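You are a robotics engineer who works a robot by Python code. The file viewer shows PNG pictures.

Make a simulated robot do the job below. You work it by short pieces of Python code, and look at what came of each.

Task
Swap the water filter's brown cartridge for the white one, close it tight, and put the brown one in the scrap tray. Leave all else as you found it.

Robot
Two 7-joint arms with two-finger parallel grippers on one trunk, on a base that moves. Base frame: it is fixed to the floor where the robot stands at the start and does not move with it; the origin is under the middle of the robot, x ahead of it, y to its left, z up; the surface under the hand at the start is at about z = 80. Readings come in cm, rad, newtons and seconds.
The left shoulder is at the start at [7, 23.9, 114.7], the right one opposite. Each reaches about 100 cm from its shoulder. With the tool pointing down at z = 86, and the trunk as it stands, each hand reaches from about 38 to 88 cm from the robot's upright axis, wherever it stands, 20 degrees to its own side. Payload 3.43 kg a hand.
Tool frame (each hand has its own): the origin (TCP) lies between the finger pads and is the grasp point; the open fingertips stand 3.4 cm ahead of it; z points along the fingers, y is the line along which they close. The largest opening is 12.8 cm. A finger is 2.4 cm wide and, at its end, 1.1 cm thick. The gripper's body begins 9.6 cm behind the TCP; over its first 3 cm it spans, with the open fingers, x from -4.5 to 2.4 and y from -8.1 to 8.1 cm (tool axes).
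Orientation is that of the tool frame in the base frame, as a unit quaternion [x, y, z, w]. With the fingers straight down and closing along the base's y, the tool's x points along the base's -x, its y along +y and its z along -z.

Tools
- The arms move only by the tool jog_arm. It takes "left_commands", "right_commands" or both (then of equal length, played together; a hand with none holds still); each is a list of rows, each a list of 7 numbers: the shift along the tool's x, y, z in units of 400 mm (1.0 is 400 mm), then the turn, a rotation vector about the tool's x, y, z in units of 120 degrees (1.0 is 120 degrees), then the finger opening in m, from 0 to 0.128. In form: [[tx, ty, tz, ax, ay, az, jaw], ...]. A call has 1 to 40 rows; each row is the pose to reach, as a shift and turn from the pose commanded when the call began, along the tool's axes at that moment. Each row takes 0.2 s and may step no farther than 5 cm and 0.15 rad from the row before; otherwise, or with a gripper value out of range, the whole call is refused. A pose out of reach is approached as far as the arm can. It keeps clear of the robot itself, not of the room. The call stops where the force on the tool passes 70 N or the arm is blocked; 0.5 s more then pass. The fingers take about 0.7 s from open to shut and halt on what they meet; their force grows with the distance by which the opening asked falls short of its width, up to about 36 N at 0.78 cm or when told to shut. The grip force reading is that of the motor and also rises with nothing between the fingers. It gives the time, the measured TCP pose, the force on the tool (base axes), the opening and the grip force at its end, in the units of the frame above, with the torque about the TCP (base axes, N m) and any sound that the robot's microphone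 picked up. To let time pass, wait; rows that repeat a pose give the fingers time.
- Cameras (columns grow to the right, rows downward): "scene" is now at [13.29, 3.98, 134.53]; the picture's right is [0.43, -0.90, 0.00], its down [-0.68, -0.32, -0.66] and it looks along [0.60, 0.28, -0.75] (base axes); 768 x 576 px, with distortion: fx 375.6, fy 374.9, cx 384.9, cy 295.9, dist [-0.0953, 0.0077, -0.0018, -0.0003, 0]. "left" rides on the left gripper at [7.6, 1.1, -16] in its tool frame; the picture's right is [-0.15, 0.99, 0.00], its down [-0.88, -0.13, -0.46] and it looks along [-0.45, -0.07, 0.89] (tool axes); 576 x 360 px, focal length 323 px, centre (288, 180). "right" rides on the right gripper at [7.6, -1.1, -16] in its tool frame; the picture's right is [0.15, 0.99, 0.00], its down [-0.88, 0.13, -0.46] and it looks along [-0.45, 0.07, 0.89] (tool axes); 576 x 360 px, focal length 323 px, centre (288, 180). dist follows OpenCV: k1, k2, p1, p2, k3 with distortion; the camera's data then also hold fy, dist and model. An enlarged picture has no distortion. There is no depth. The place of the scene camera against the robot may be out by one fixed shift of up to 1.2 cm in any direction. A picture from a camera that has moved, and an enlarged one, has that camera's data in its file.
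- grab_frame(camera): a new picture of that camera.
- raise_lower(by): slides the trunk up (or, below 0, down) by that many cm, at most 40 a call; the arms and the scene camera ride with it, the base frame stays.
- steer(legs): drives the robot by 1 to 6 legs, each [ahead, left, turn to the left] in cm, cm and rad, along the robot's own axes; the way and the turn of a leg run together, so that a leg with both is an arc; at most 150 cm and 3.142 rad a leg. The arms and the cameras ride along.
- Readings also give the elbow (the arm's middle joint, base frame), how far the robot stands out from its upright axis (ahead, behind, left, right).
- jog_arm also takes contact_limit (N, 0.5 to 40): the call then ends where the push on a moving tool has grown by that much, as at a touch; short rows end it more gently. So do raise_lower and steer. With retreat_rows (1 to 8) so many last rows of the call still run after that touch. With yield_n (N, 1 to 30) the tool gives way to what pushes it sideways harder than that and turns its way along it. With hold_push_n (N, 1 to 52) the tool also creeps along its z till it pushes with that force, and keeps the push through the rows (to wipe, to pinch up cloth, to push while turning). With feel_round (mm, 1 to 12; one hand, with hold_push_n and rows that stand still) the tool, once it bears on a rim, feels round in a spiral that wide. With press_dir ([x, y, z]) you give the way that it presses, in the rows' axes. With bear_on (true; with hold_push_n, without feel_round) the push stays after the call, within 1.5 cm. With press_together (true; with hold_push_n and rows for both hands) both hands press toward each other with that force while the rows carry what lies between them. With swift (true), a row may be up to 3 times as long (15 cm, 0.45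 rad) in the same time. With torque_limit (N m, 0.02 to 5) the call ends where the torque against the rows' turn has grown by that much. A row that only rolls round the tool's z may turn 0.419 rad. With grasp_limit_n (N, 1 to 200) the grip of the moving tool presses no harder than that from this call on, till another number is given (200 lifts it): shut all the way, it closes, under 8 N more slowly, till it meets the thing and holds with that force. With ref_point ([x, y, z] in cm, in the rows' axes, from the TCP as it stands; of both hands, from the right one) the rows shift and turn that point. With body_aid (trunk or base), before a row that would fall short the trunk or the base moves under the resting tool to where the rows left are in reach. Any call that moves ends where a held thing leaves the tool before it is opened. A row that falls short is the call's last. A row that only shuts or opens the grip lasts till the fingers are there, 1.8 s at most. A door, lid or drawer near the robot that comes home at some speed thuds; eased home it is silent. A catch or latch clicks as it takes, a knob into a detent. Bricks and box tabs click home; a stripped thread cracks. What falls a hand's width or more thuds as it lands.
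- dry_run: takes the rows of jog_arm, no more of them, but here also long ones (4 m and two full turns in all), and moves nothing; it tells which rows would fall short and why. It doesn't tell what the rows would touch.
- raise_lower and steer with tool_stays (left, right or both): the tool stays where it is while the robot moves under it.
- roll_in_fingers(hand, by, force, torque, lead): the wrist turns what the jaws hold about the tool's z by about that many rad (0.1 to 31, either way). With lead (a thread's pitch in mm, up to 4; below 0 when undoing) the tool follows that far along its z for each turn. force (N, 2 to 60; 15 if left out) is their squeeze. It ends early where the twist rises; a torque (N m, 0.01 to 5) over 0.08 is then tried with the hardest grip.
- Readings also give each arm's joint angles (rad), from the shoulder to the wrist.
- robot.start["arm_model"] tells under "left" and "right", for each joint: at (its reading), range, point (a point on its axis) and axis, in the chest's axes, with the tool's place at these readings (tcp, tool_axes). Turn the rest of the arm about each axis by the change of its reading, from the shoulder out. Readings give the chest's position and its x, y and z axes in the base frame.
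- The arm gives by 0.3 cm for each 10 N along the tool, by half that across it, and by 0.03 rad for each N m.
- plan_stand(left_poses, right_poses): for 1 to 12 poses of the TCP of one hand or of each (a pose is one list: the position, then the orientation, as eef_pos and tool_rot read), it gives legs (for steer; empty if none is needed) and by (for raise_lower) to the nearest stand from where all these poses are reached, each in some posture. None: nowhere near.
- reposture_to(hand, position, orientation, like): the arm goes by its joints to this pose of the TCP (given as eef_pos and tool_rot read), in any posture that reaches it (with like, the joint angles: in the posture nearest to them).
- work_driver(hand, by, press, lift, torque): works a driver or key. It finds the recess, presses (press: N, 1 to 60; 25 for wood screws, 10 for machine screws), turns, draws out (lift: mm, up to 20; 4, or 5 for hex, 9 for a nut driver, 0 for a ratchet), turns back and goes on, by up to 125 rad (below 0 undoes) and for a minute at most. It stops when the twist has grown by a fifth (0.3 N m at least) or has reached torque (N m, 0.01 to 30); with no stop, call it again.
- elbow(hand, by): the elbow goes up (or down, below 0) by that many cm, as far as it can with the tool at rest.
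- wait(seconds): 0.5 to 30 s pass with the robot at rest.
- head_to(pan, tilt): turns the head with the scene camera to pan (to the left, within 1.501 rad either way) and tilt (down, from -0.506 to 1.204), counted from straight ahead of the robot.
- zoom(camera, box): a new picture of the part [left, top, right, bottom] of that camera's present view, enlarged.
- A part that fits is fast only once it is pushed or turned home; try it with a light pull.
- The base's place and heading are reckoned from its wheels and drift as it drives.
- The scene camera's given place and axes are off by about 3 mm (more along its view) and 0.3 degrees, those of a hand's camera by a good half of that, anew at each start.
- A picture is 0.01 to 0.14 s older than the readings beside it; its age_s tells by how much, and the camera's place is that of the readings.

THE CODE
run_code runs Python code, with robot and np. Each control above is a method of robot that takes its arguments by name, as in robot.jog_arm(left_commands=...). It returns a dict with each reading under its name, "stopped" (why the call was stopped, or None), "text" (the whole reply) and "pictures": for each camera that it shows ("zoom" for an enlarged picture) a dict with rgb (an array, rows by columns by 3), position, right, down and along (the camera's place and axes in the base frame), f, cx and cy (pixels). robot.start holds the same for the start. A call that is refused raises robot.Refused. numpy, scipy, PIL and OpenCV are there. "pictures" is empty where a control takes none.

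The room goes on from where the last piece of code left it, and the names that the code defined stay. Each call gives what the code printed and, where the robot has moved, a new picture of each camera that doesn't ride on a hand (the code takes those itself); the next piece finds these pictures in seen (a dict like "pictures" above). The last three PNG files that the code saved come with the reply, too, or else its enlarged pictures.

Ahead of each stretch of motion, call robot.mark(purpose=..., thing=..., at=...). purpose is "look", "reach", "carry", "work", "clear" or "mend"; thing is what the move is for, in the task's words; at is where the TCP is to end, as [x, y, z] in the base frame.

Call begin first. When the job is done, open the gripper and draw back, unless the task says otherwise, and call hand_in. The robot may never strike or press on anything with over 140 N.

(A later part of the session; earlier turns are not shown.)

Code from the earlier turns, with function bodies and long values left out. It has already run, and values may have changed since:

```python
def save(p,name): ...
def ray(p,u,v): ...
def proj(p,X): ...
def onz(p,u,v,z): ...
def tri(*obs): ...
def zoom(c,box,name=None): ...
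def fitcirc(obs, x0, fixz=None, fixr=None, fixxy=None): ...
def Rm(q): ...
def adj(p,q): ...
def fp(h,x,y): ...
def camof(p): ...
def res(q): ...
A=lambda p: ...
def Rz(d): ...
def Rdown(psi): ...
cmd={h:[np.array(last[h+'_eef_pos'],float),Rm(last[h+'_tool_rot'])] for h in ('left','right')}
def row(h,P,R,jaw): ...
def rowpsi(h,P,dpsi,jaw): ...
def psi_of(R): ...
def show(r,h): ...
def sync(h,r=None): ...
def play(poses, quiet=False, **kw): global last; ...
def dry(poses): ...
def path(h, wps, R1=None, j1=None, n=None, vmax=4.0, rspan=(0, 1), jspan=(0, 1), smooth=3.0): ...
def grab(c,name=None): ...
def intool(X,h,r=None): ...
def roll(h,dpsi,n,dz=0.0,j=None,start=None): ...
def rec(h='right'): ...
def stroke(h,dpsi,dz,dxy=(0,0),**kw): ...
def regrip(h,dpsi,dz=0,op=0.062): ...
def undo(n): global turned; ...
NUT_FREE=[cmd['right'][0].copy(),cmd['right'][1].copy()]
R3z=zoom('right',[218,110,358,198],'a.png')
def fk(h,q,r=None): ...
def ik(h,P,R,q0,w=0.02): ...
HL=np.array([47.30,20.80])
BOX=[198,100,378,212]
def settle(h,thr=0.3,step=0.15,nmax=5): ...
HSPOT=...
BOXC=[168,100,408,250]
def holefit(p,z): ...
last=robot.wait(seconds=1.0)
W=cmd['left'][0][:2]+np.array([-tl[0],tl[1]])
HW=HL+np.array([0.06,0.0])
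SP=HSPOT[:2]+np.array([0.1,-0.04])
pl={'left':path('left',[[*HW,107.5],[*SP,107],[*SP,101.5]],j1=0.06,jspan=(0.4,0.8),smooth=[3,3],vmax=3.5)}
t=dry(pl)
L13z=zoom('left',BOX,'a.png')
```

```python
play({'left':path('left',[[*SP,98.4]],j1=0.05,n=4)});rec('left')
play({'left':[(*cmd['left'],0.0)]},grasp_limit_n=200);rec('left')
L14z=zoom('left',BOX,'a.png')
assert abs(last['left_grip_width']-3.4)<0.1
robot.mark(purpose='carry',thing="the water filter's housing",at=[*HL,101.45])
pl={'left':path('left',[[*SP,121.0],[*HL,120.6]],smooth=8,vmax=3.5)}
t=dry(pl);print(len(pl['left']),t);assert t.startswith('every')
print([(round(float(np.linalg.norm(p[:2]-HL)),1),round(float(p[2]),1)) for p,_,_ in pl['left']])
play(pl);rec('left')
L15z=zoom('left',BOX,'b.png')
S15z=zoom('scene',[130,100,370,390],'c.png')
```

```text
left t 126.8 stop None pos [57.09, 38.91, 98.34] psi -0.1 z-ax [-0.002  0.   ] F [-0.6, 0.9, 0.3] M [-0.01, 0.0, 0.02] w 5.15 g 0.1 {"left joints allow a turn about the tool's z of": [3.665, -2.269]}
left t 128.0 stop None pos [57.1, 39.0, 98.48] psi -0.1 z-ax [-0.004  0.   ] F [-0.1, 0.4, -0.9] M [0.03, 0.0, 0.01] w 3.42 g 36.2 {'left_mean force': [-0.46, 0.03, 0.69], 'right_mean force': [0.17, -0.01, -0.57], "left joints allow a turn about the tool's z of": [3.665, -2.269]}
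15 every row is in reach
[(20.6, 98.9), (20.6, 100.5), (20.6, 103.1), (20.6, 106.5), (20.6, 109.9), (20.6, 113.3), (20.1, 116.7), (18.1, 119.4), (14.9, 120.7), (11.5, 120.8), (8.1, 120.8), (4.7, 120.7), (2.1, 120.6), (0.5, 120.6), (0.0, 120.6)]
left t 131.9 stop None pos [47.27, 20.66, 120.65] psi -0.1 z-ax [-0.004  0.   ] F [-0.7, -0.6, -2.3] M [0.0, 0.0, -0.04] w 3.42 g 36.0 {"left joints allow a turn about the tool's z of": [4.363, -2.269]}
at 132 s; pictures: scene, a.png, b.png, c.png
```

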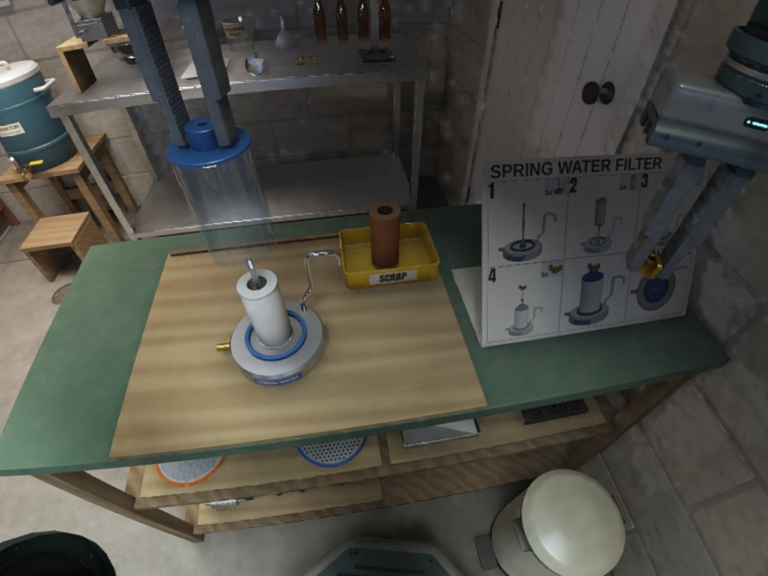

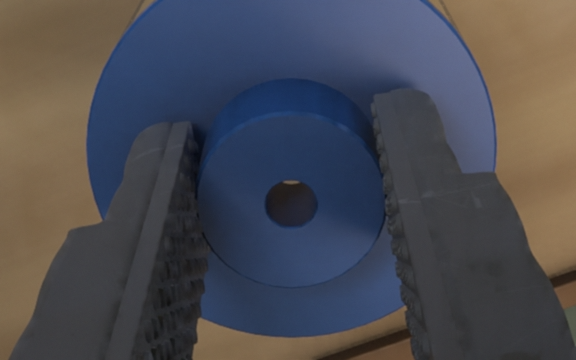

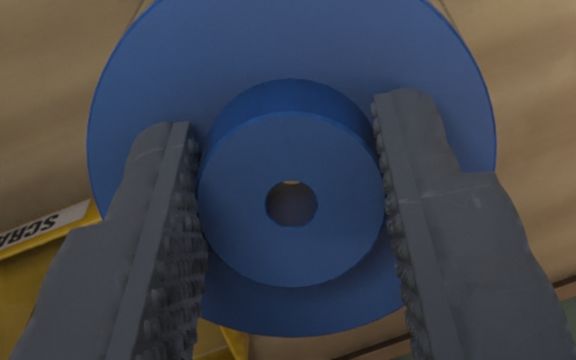

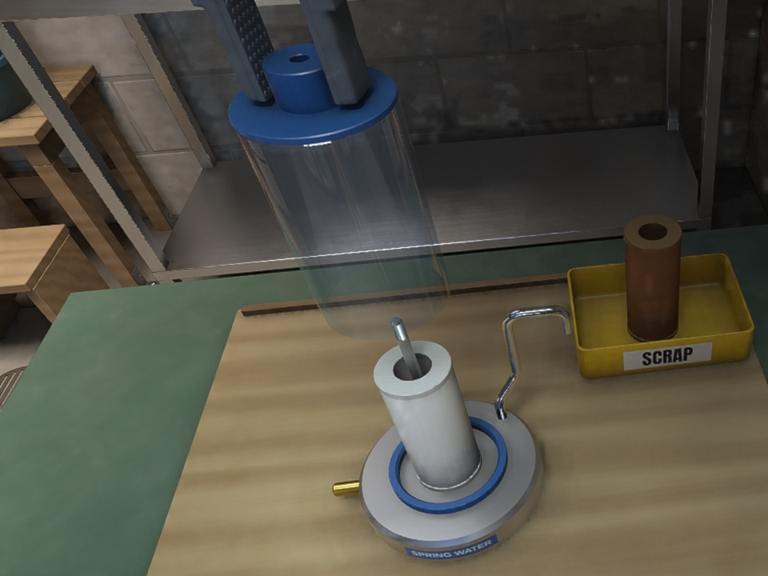

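```python
play({'left':path('left',[[*HL,107.3]],vmax=1.9)});rec('left')
if not last['stopped'] and np.linalg.norm(last['left_force'])<4:
    play({'left':path('left',[[*HL,101.5]],n=14)},contact_limit=8);rec('left')
    if not last['stopped']: print(settle('left',thr=2.5,step=0.12,nmax=3),cmd['left'][0])
L16z=zoom('left',BOX,'a.png')
S16z=zoom('scene',[195,220,345,390],'b.png')
```

```text
left t 134.3 stop None pos [47.32, 20.82, 107.37] psi -0.1 z-ax [-0.004  0.   ] F [1.1, 1.6, -2.2] M [0.02, -0.02, -0.02] w 3.42 g 36.0 {"left joints allow a turn about the tool's z of": [4.363, -2.094]}
left t 137.5 stop None pos [47.31, 20.7, 101.61] psi -0.1 z-ax [-0.004  0.   ] F [1.0, 0.3, -2.1] M [0.02, -0.01, 0.0] w 3.42 g 35.9 {"left joints allow a turn about the tool's z of": [4.363, -1.92]}
left t 138.0 stop None pos [47.24, 20.96, 101.53] psi -0.1 z-ax [-0.004  0.   ] F [-0.6, 0.6, -0.3] M [0.02, -0.01, 0.0] w 3.42 g 36.0 {"left joints allow a turn about the tool's z of": [4.363, -1.92]}
left t 138.4 stop None pos [47.23, 20.96, 101.53] psi -0.1 z-ax [-0.004  0.   ] F [-0.7, 1.3, 3.1] M [0.0, 0.0, 0.03] w 3.42 g 36.2 {"left joints allow a turn about the tool's z of": [4.363, -1.745]}
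True [ 47.3   20.8  101.26]
at 138 s; pictures: scene, a.png, b.png
```

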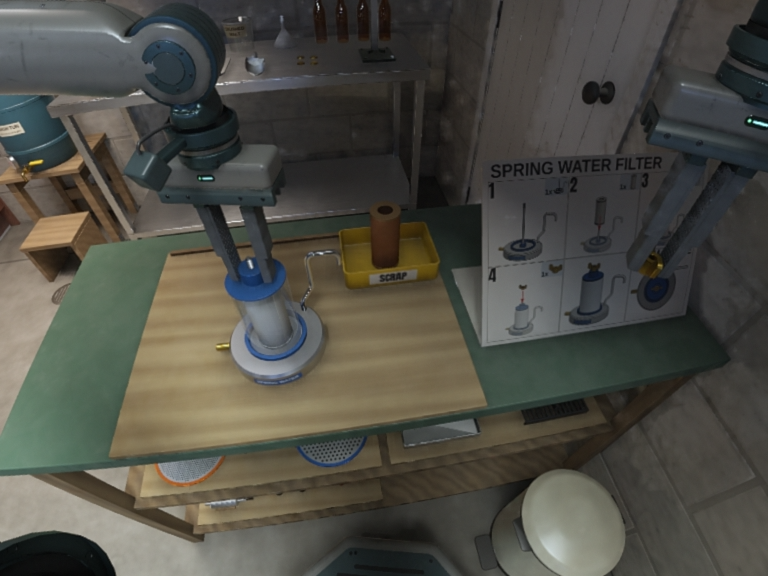

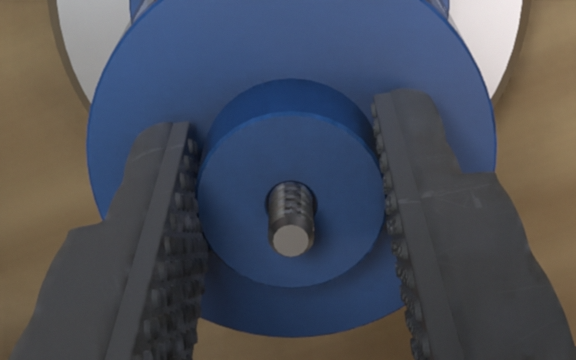

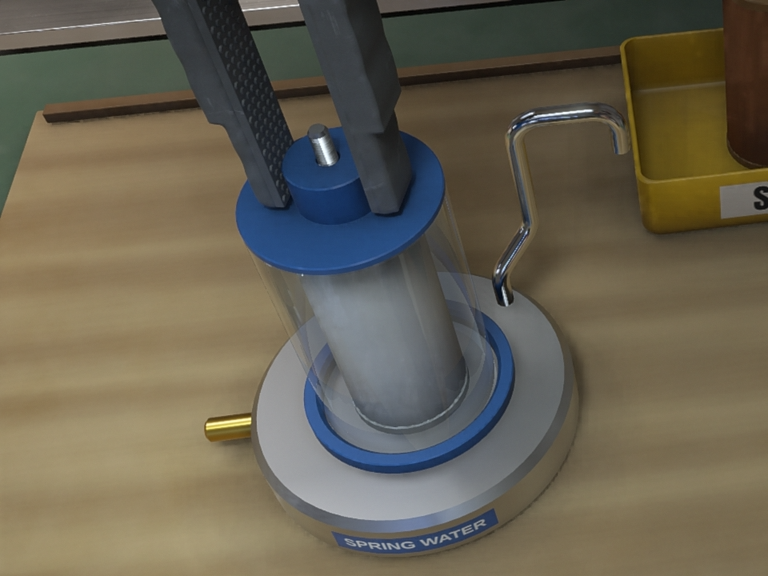

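```python
LP=[48,54,114]
robot.mark(purpose='clear',thing="the water filter's housing",at=LP)
play({'left':[(*cmd['left'],0.06)]})
pl={'left':path('left',[[*HL,110],LP],smooth=3.5,vmax=4.2)}
t=dry(pl);print(len(pl['left']),t);assert t.startswith('every')
play(pl)
NP=NUT_FREE[0]
robot.mark(purpose='carry',thing="the water filter's wing nut",at=[float(x) for x in NP])
pl={'right':path('right',[[NP[0],NP[1],110.5],NP+[0,0,2.2]],NUT_FREE[1],smooth=2.5,rspan=(0,0.93),vmax=4.2)}
t=dry(pl);print(len(pl['right']),t);assert t.startswith('every')
play(pl);rec('right')
print(last['right_joint angles'])
R20z=zoom('right',[218,110,358,198],'a.png')
S20z=zoom('scene',[210,225,300,293],'b.png')
save({'rgb':np.vstack([R3z['rgb'],R20z['rgb']])},'a.png')
```

```text
left t 140.1 stop None pos [47.25, 20.92, 101.55] psi -0.1 z-ax [-0.004  0.002] F [-0.3, 0.5, -1.3] M [0.01, 0.01, -0.01] w 6.02 g 0.1 {'left_mean force': [-0.2, 0.31, -0.15], 'right_mean force': [-0.05, 0.22, -0.13], "left joints allow a turn about the tool's z of": [4.363, -1.745]}
13 every row is in reach
left t 143.8 stop None pos [48.16, 54.08, 114.05] psi -0.1 z-ax [-0.004  0.   ] F [-0.4, 0.5, -0.7] M [0.0, -0.04, -0.01] w 6.02 g 0.0 {"left joints allow a turn about the tool's z of": [3.316, -2.618]}
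15 every row is in reach
right t 147.3 stop None pos [47.46, 20.92, 106.3] psi 44.6 z-ax [0.005 0.004] F [0.2, 0.0, -0.2] M [-0.02, -0.02, 0.0] w 1.82 g 36.1 {"right joints allow a turn about the tool's z of": [5.061, -0.698]}
[1.838, -0.176, -1.449, 1.466, -1.325, 1.662, -2.25]
at 147 s; pictures: scene, b.png, a.png
```

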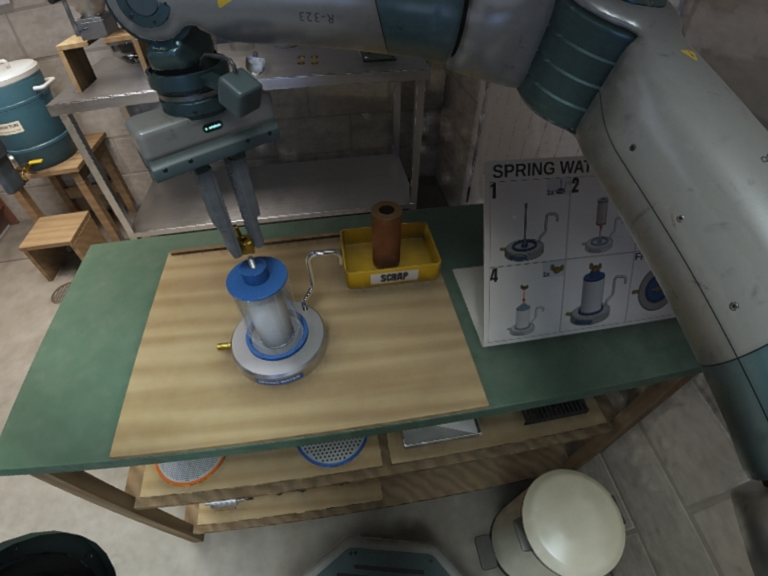

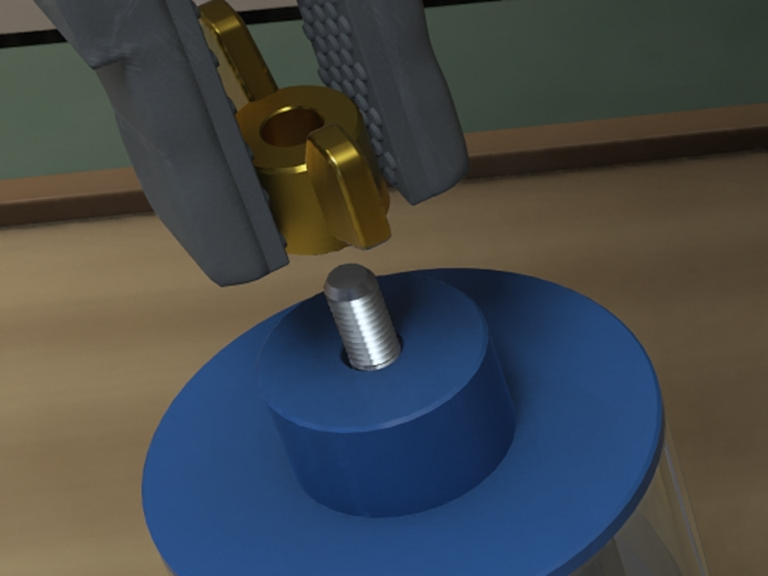

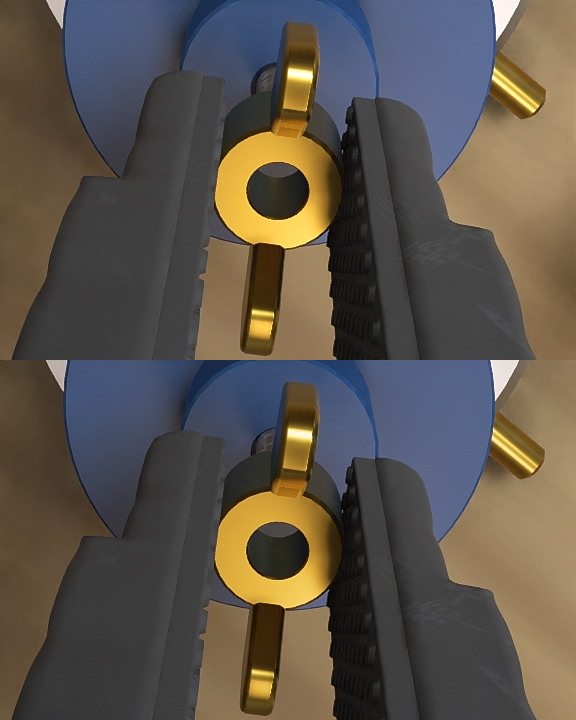

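```python
play({'right':path('right',[NP+[0,0,-0.2]],n=7)},contact_limit=10);rec('right')
if not last['stopped']: print(settle('right',thr=2.0,step=0.1,nmax=3),cmd['right'][0])
R21z=zoom('right',[218,110,358,198],'a.png')
S21z=zoom('scene',[210,225,300,293],'b.png')
```

```text
right t 149.1 stop None pos [47.47, 20.85, 103.9] psi 44.6 z-ax [0.002 0.005] F [-0.4, 0.8, -0.9] M [0.06, 0.03, -0.01] w 1.82 g 35.7 {"right joints allow a turn about the tool's z of": [5.236, -0.698]}
right t 149.4 stop None pos [47.47, 20.85, 103.9] psi 44.6 z-ax [0.002 0.005] F [0.1, 0.4, 1.8] M [-0.04, 0.0, -0.02] w 1.82 g 35.5 {"right joints allow a turn about the tool's z of": [5.236, -0.698]}
right t 149.9 stop None pos [47.47, 20.85, 103.9] psi 44.6 z-ax [0.002 0.005] F [-0.7, 0.4, 2.7] M [-0.03, 0.07, 0.04] w 1.82 g 36.2 {"right joints allow a turn about the tool's z of": [5.236, -0.698]}
True [ 47.32   20.73  103.708]
at 150 s; pictures: scene, a.png, b.png
```

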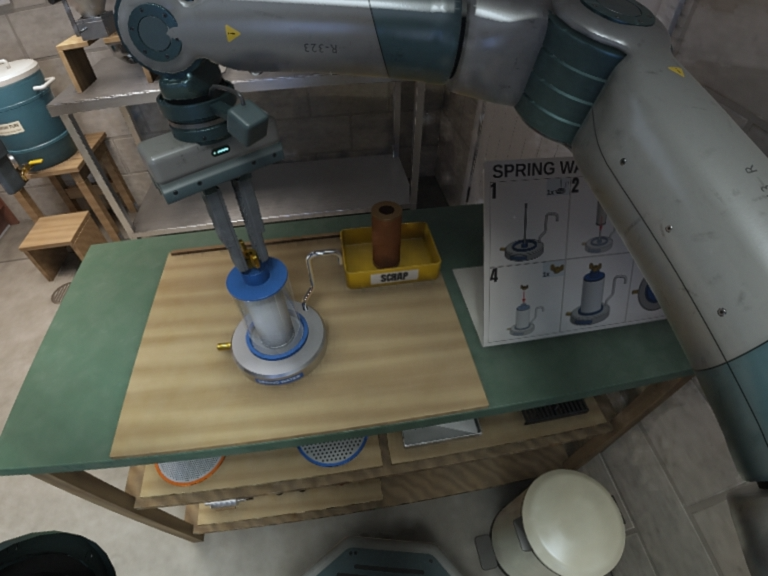

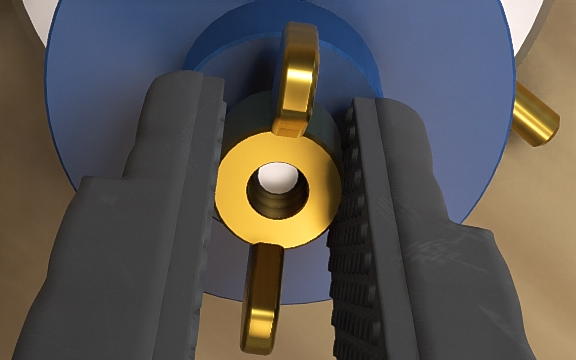

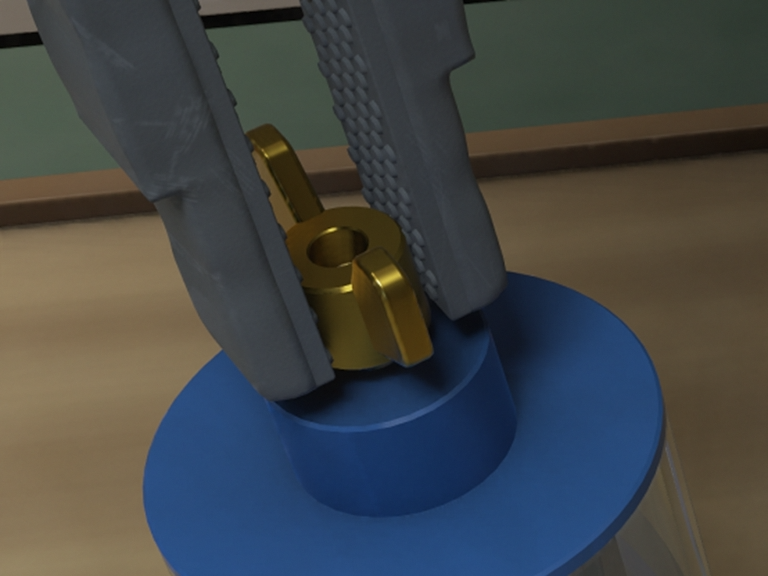

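```python
robot.mark(purpose='work',thing="the water filter's wing nut (tighten)",at=[47.35,20.75,103.35])
stroke('right',-270,-0.11,torque_limit=0.3); done=270
if not last['stopped']:
    play({'right':[(cmd['right'][0]+[0,0,0.28],cmd['right'][1],0.0)]})
print(cmd['right'][0])
R22z=zoom('right',[218,110,358,198],'a.png')
S22z=zoom('scene',[210,225,300,293],'b.png')
```

```text
right t 152.9 stop None pos [47.39, 20.82, 103.83] psi 134.6 z-ax [0.002 0.005] F [-1.4, -0.4, 4.3] M [-0.03, -0.02, 0.02] w 1.82 g 35.8 {"right joints allow a turn about the tool's z of": [0.524, -5.411]}
right t 153.3 stop None pos [47.39, 20.82, 103.83] psi 134.6 z-ax [0.002 0.005] F [-1.4, -0.8, 1.2] M [0.0, -0.02, -0.01] w 1.82 g 35.5 {"right joints allow a turn about the tool's z of": [0.524, -5.411]}
[ 47.32   20.73  103.878]
at 153 s; pictures: scene, a.png, b.png
```

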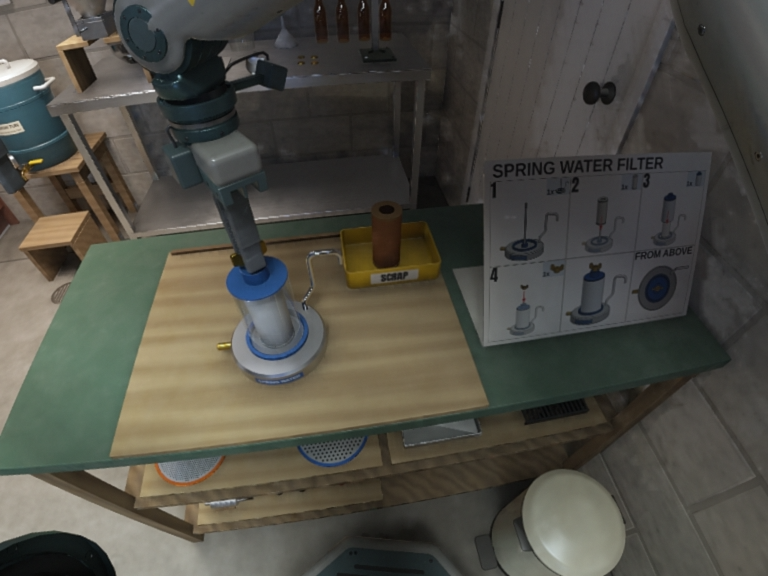

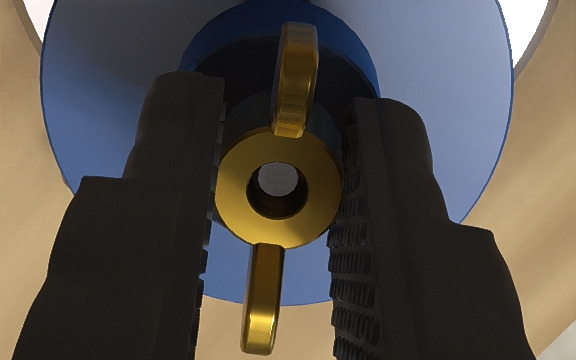

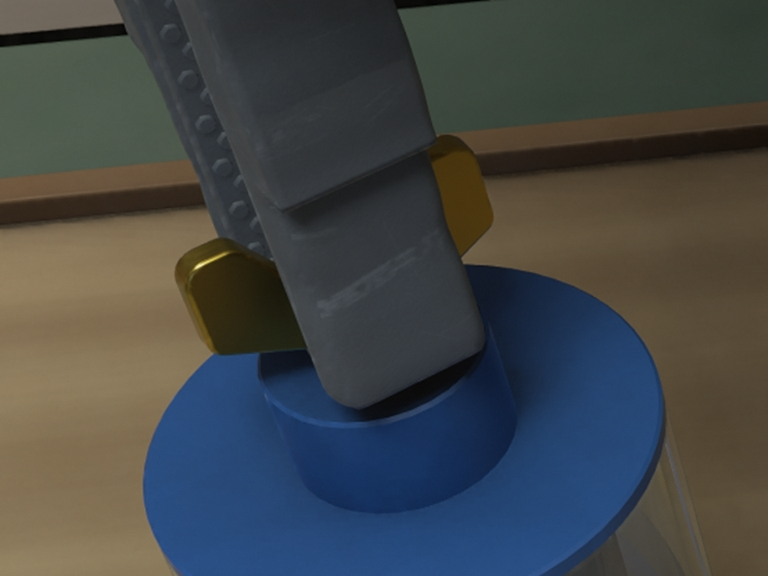

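```python
last=robot.wait(seconds=0.5);show(last,'right')
```

```text
right t 153.8 stop None pos [47.39, 20.82, 103.83] psi 134.6 z-ax [0.002 0.005] F [-0.6, -0.7, -0.8] M [0.01, -0.04, -0.04] w 1.82 g 36.3 {'left_mean force': [0.23, 0.45, 0.26], 'right_mean force': [-1.47, -0.07, 0.17]}
at 154 s; pictures: scene
```

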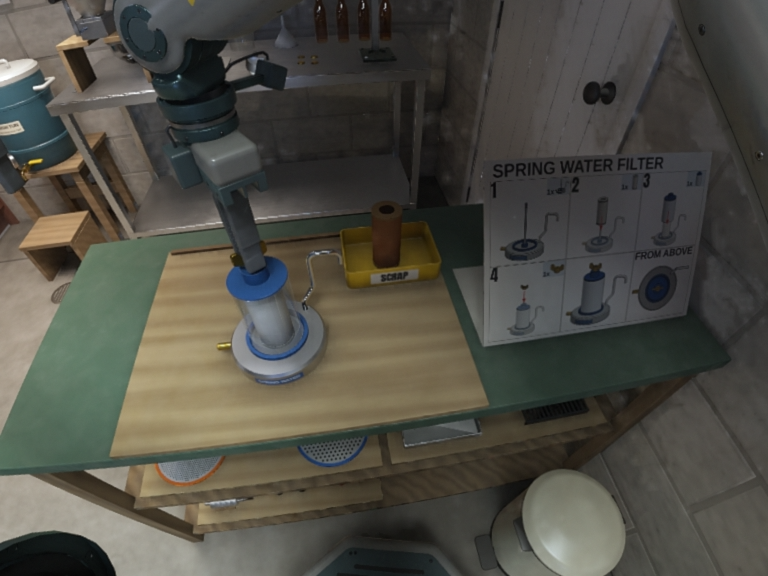

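```python
play({'right':[(cmd['right'][0]+[0,0,d],cmd['right'][1],0.0) for d in (0.17,0.24,0.25)]})
R23z=zoom('right',[218,110,358,198])
save({'rgb':np.vstack([R22z['rgb'],R23z['rgb']])},'a.png')
```

```text
right t 154.5 stop None pos [47.39, 20.82, 103.83] psi 134.6 z-ax [-0.     0.004] F [-1.8, -0.3, -7.9] M [0.02, -0.05, -0.01] w 1.82 g 36.7 {"right joints allow a turn about the tool's z of": [0.524, -5.411]}
at 155 s; pictures: scene, a.png
```

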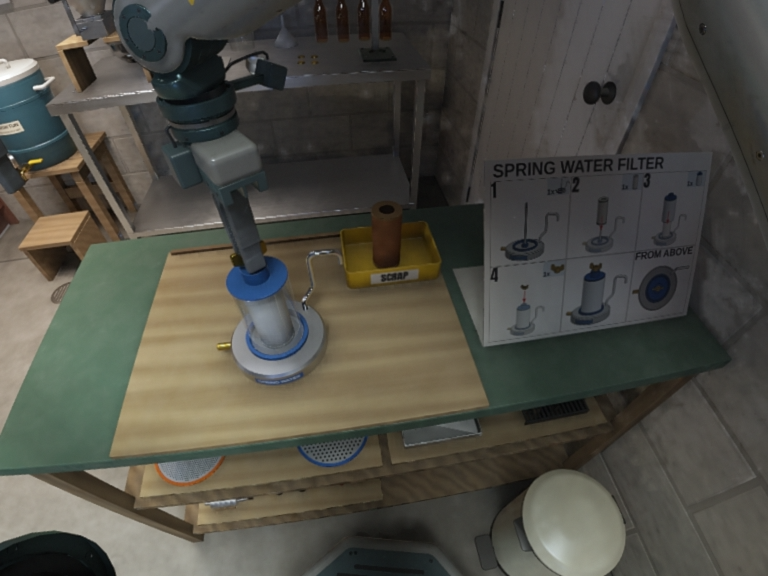

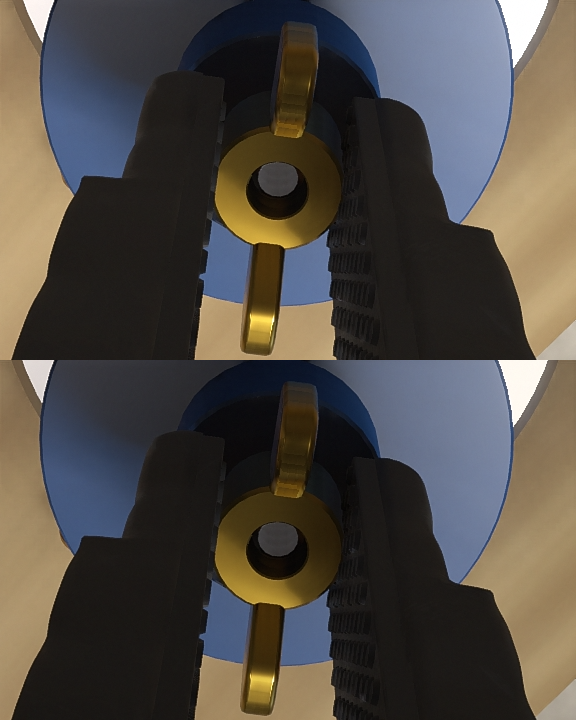

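```python
def doup(n):
    global done
    for i in range(n):
        zt=max(103.92-0.125*done/360,103.42)
        play({'right':regrip('right',180,dz=zt-cmd['right'][0][2])},quiet=True)
        if last['stopped'] or abs(last['right_grip_width']-1.82)>0.1: show(last,'right'); break
        stroke('right',-180,-0.08,torque_limit=0.2)
        if last['stopped'] or abs(last['right_moment'][2])>0.15: break
        done+=180; print(done,cmd['right'][0])
doup(5)
R24z=zoom('right',[218,110,358,198],'a.png')
S24z=zoom('scene',[210,225,300,293],'b.png')
```

```text
right t 160.7 stop None pos [47.46, 20.87, 103.82] psi 134.5 z-ax [0.005 0.002] F [-0.2, -2.4, 1.2] M [0.03, -0.03, 0.03] w 1.82 g 36.1 {"right joints allow a turn about the tool's z of": [0.524, -5.411]}
450 [ 47.32   20.73  103.746]
right t 166.3 stop None pos [47.35, 20.74, 103.61] psi 135.0 z-ax [0.001 0.002] F [-0.5, 0.9, -0.4] M [-0.03, -0.05, 0.03] w 1.82 g 36.2 {"right joints allow a turn about the tool's z of": [0.524, -5.411]}
630 [ 47.32   20.73  103.684]
right t 172.1 stop None pos [47.34, 20.74, 103.59] psi 134.8 z-ax [0.002 0.004] F [-0.8, -1.3, 0.6] M [0.04, -0.01, 0.06] w 1.82 g 36.1 {"right joints allow a turn about the tool's z of": [0.698, -5.411]}
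810 [ 47.32   20.73  103.621]
right t 177.5 stop None pos [47.42, 20.78, 103.63] psi 134.6 z-ax [0.004 0.005] F [1.5, -0.5, 3.1] M [0.01, 0.03, 0.03] w 1.82 g 35.7 {"right joints allow a turn about the tool's z of": [0.698, -5.411]}
990 [ 47.32   20.73  103.559]
right t 182.9 stop None pos [47.42, 20.8, 103.6] psi 134.6 z-ax [-0.001  0.003] F [-0.3, -0.3, 3.6] M [0.04, -0.02, 0.01] w 1.82 g 35.9 {"right joints allow a turn about the tool's z of": [0.698, -5.411]}
1170 [ 47.32   20.73  103.496]
at 183 s; pictures: scene, a.png, b.png
```

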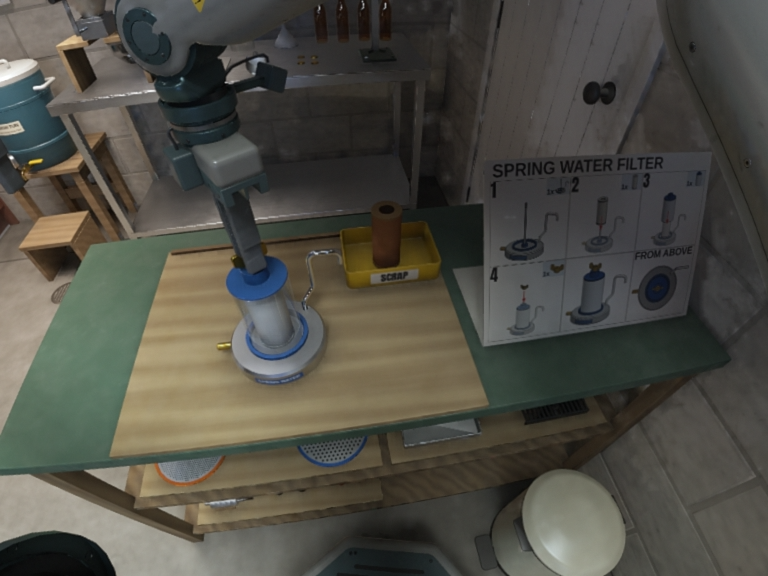

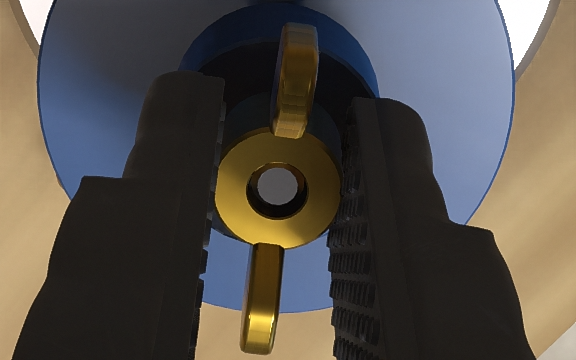

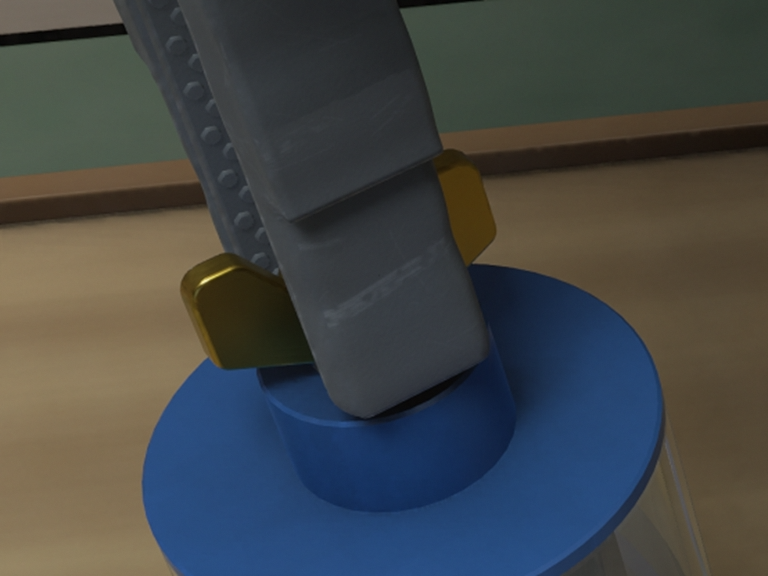

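```python
for i in range(3):
    zt=max(103.92-0.125*done/360,103.45)
    play({'right':regrip('right',180,dz=zt-cmd['right'][0][2])},quiet=True)
    if last['stopped'] or abs(last['right_grip_width']-1.82)>0.1: show(last,'right'); break
    play({'right':roll('right',-180,14,dz=-0.06,j=0.0)},torque_limit=0.25)
    if last['stopped'] or abs(last['right_moment'][2])>0.15: break
    done+=180; print(done,cmd['right'][0])
print(last['text'][:300])
R25z=zoom('right',[218,110,358,198],'a.png')
S25z=zoom('scene',[210,225,300,293],'b.png')
S25b=zoom('scene',[195,220,345,390],'c.png')
```

```text
right t 189.5 stop None pos [47.36, 20.76, 103.52] psi 134.8 z-ax [0.005 0.002] F [0.3, -0.3, 2.9] M [0.04, -0.02, -0.01] w 1.82 g 35.5 {"right joints allow a turn about the tool's z of": [0.873, -5.411]}
1350 [ 47.32   20.73  103.454]
right t 195.1 stop stopped in row 11 (right hand): the torque grew by the amount asked; the commanded pose is now the measured one pos [47.34, 20.9, 103.47] psi -156.8 z-ax [-0.002  0.002] F [-2.0, -0.3, 0.0] M [-0.07, 0.05, -0.21] w 1.83 g 35.6 {"right joints allow a turn about the tool's z of": [2.094, -4.189], 'stopped in row 11 (right hand)': 'the torque grew by the amount asked; the commanded pose is now the measured one'}
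clock: 195.1
left_eef_pos: [48.12, 53.88, 114.05]
left_tool_rot: [0.001, 1.0, 0.0, -0.002]
left_force: [-0.2, -0.3, 0.1]
left_moment: [0.03, 0.0, -0.01]
left_grip_width: 6.02
left_grasp_force: 0.1
left_joint angles: [2.36, 1.281, -1.911, 1.712, 1.848, -1.953, 0.445]
left_elbow: [18.96, 64.18, 124.4]
at 195 s; pictures: scene, a.png, b.png, c.png
```

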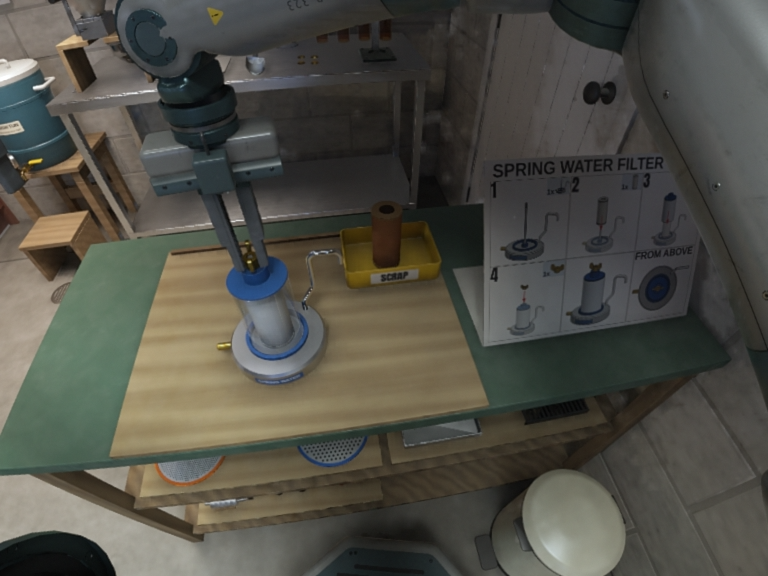

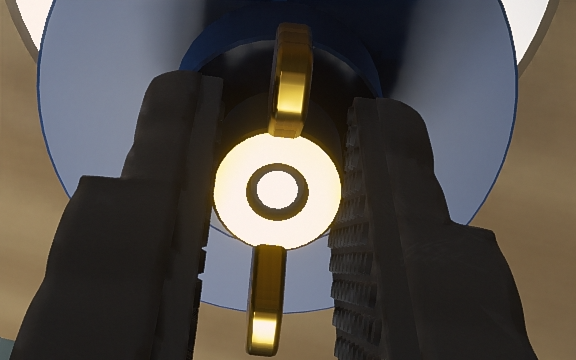

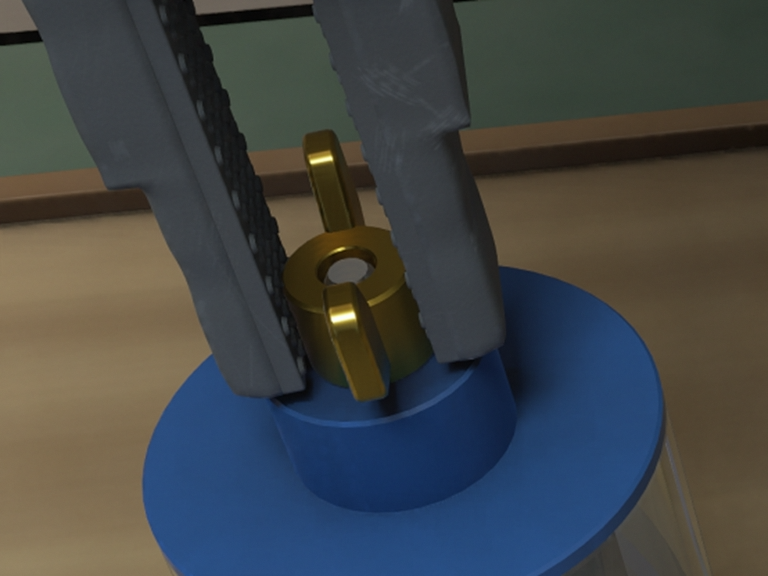

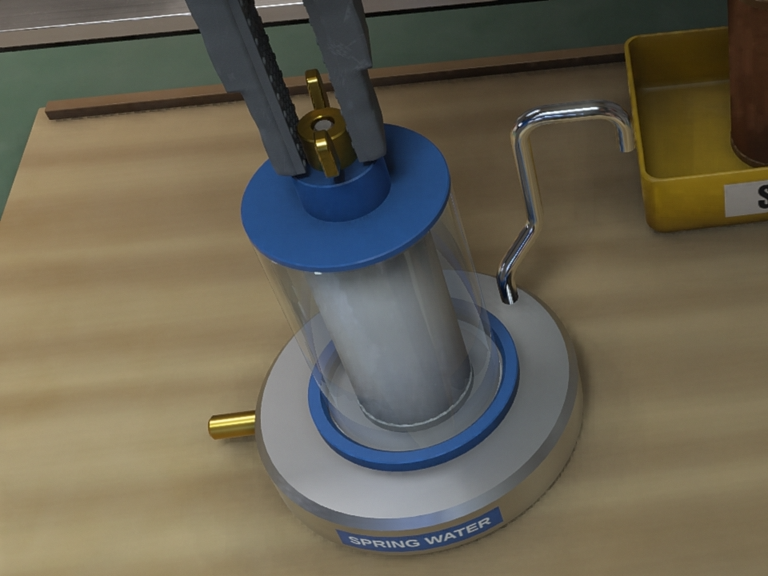

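```python
play({'right':roll('right',-14,5,j=0.0)},torque_limit=0.35)
R26z=zoom('right',[218,110,358,198])
save({'rgb':np.vstack([R25z['rgb'],R26z['rgb']])},'a.png')
S26z=zoom('scene',[210,225,300,293],'b.png')
S26b=zoom('scene',[195,220,345,390],'c.png')
```

```text
right t 196.3 stop stopped in row 4 (right hand): the torque grew by the amount asked; the commanded pose is now the measured one pos [47.32, 20.9, 103.47] psi -161.6 z-ax [-0.002 -0.002] F [-1.6, -0.2, 0.0] M [0.0, 0.0, -0.02] w 1.83 g 36.4 {"right joints allow a turn about the tool's z of": [1.92, -4.363], 'stopped in row 4 (right hand)': 'the torque grew by the amount asked; the commanded pose is now the measured one'}
at 196 s; pictures: scene, a.png, b.png, c.png
```

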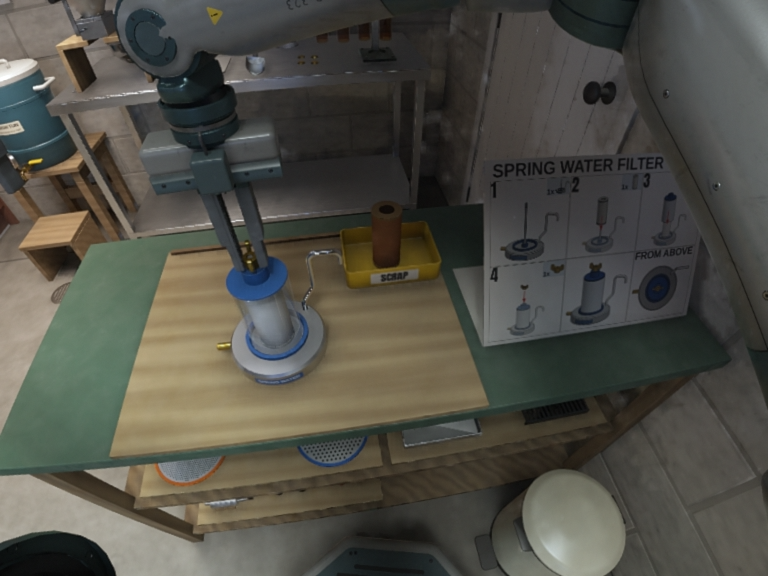

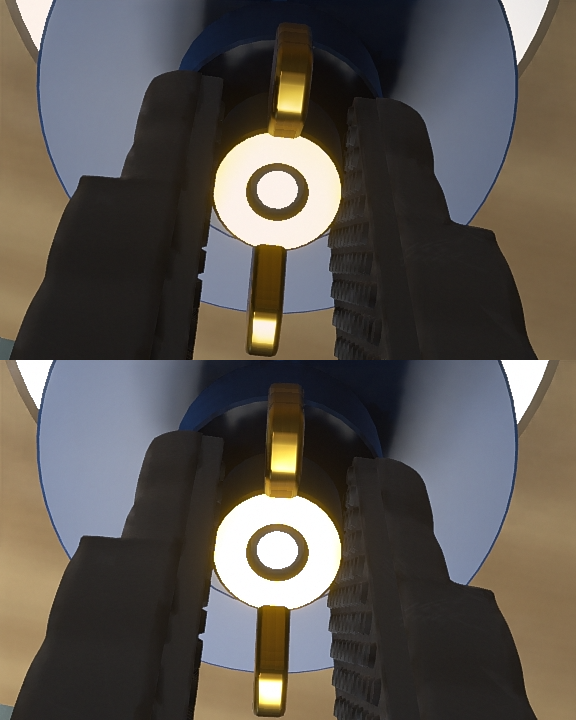

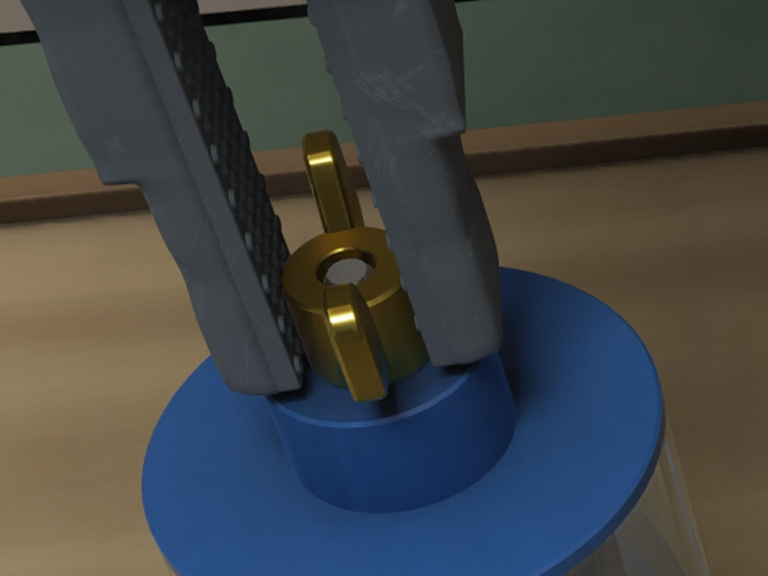

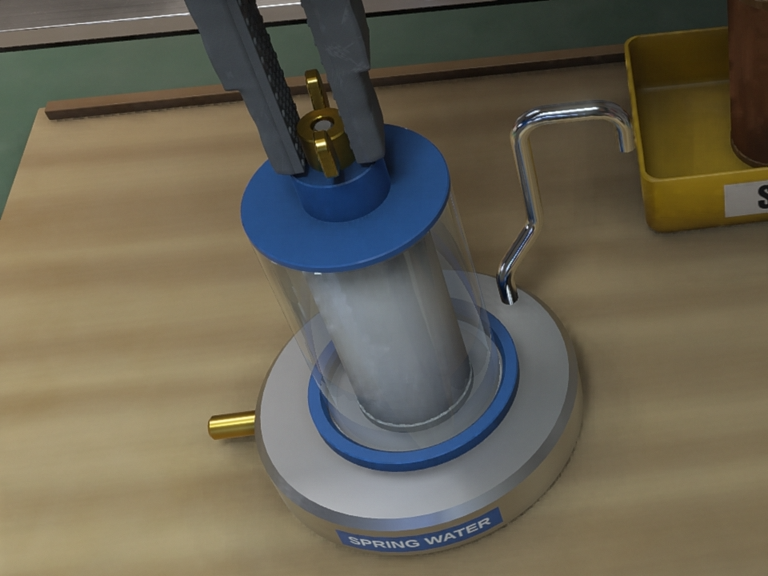

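```python
RP=[50,-2,118]
robot.mark(purpose='clear',thing="the water filter's wing nut",at=RP)
play({'right':[(*cmd['right'],0.062)]})
P=cmd['right'][0]
pl={'right':path('right',[[P[0],P[1],114],RP],smooth=4,vmax=4.0)}
t=dry(pl);print(len(pl['right']),t);assert t.startswith('every')
play(pl)
zoom('scene',[180,180,460,400],'a.png')
Zend=zoom('scene',[210,225,300,293],'b.png')
zoom('scene',[225,290,335,385],'c.png')
```

```text
right t 197.3 stop None pos [47.32, 20.91, 103.47] psi -161.5 z-ax [-0.003 -0.005] F [-0.9, 0.7, 0.1] M [0.02, 0.02, -0.02] w 6.2 g 0.0 {'left_mean force': [0.13, -0.13, 0.3], 'right_mean force': [-0.33, 0.25, 0.08], "right joints allow a turn about the tool's z of": [1.92, -4.363]}
11 every row is in reach
right t 200.0 stop None pos [50.14, -2.17, 117.93] psi -161.4 z-ax [-0.004 -0.003] F [-0.3, 0.3, 0.6] M [0.0, 0.0, -0.01] w 6.2 g 0.1 {"right joints allow a turn about the tool's z of": [2.618, -4.189]}
at 200 s; pictures: scene, a.png, b.png, c.png
```

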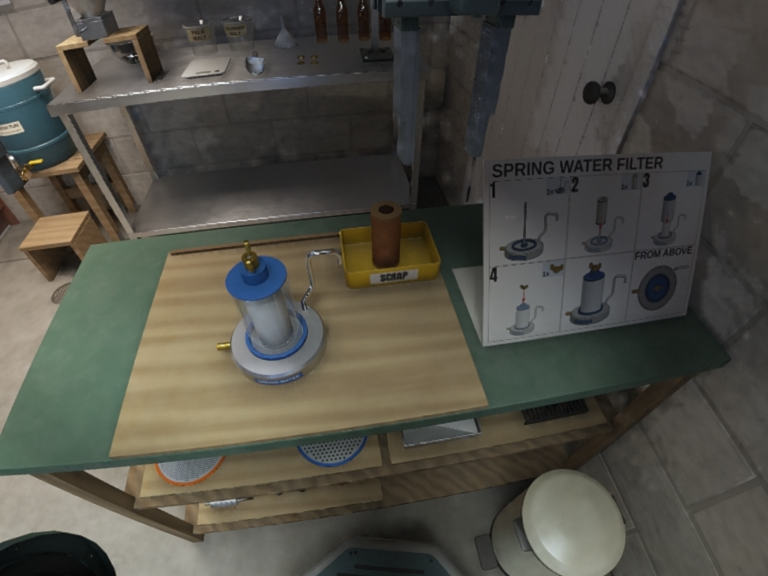

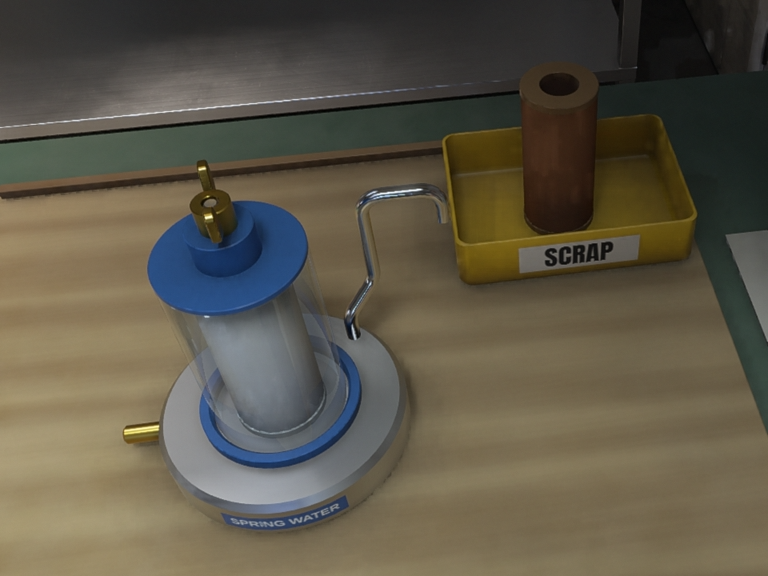

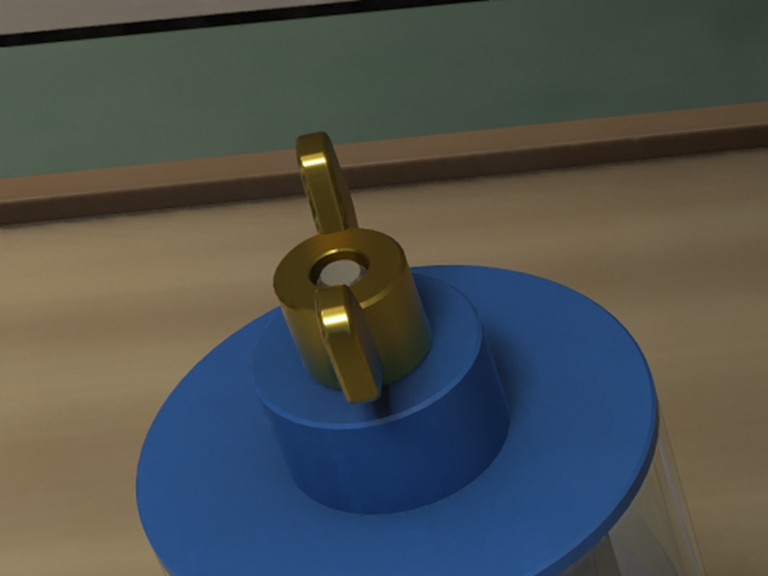

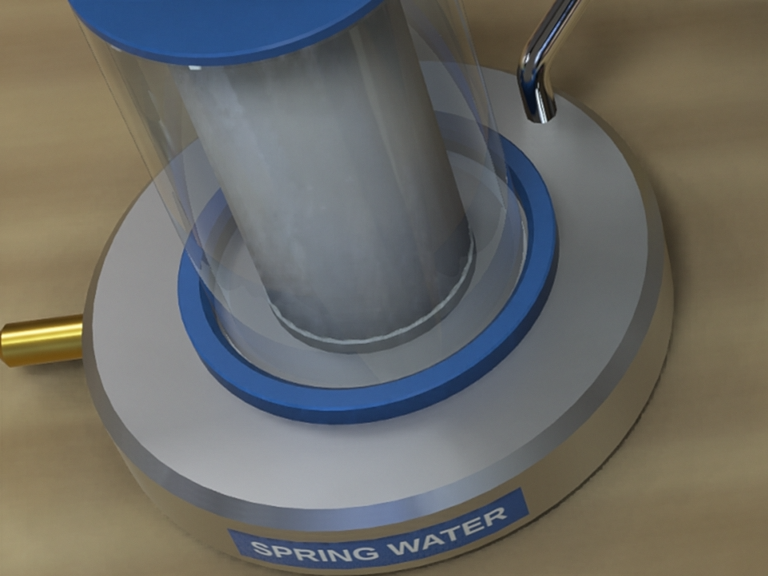

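Request:
hand_in()

```text
Handed in.
```

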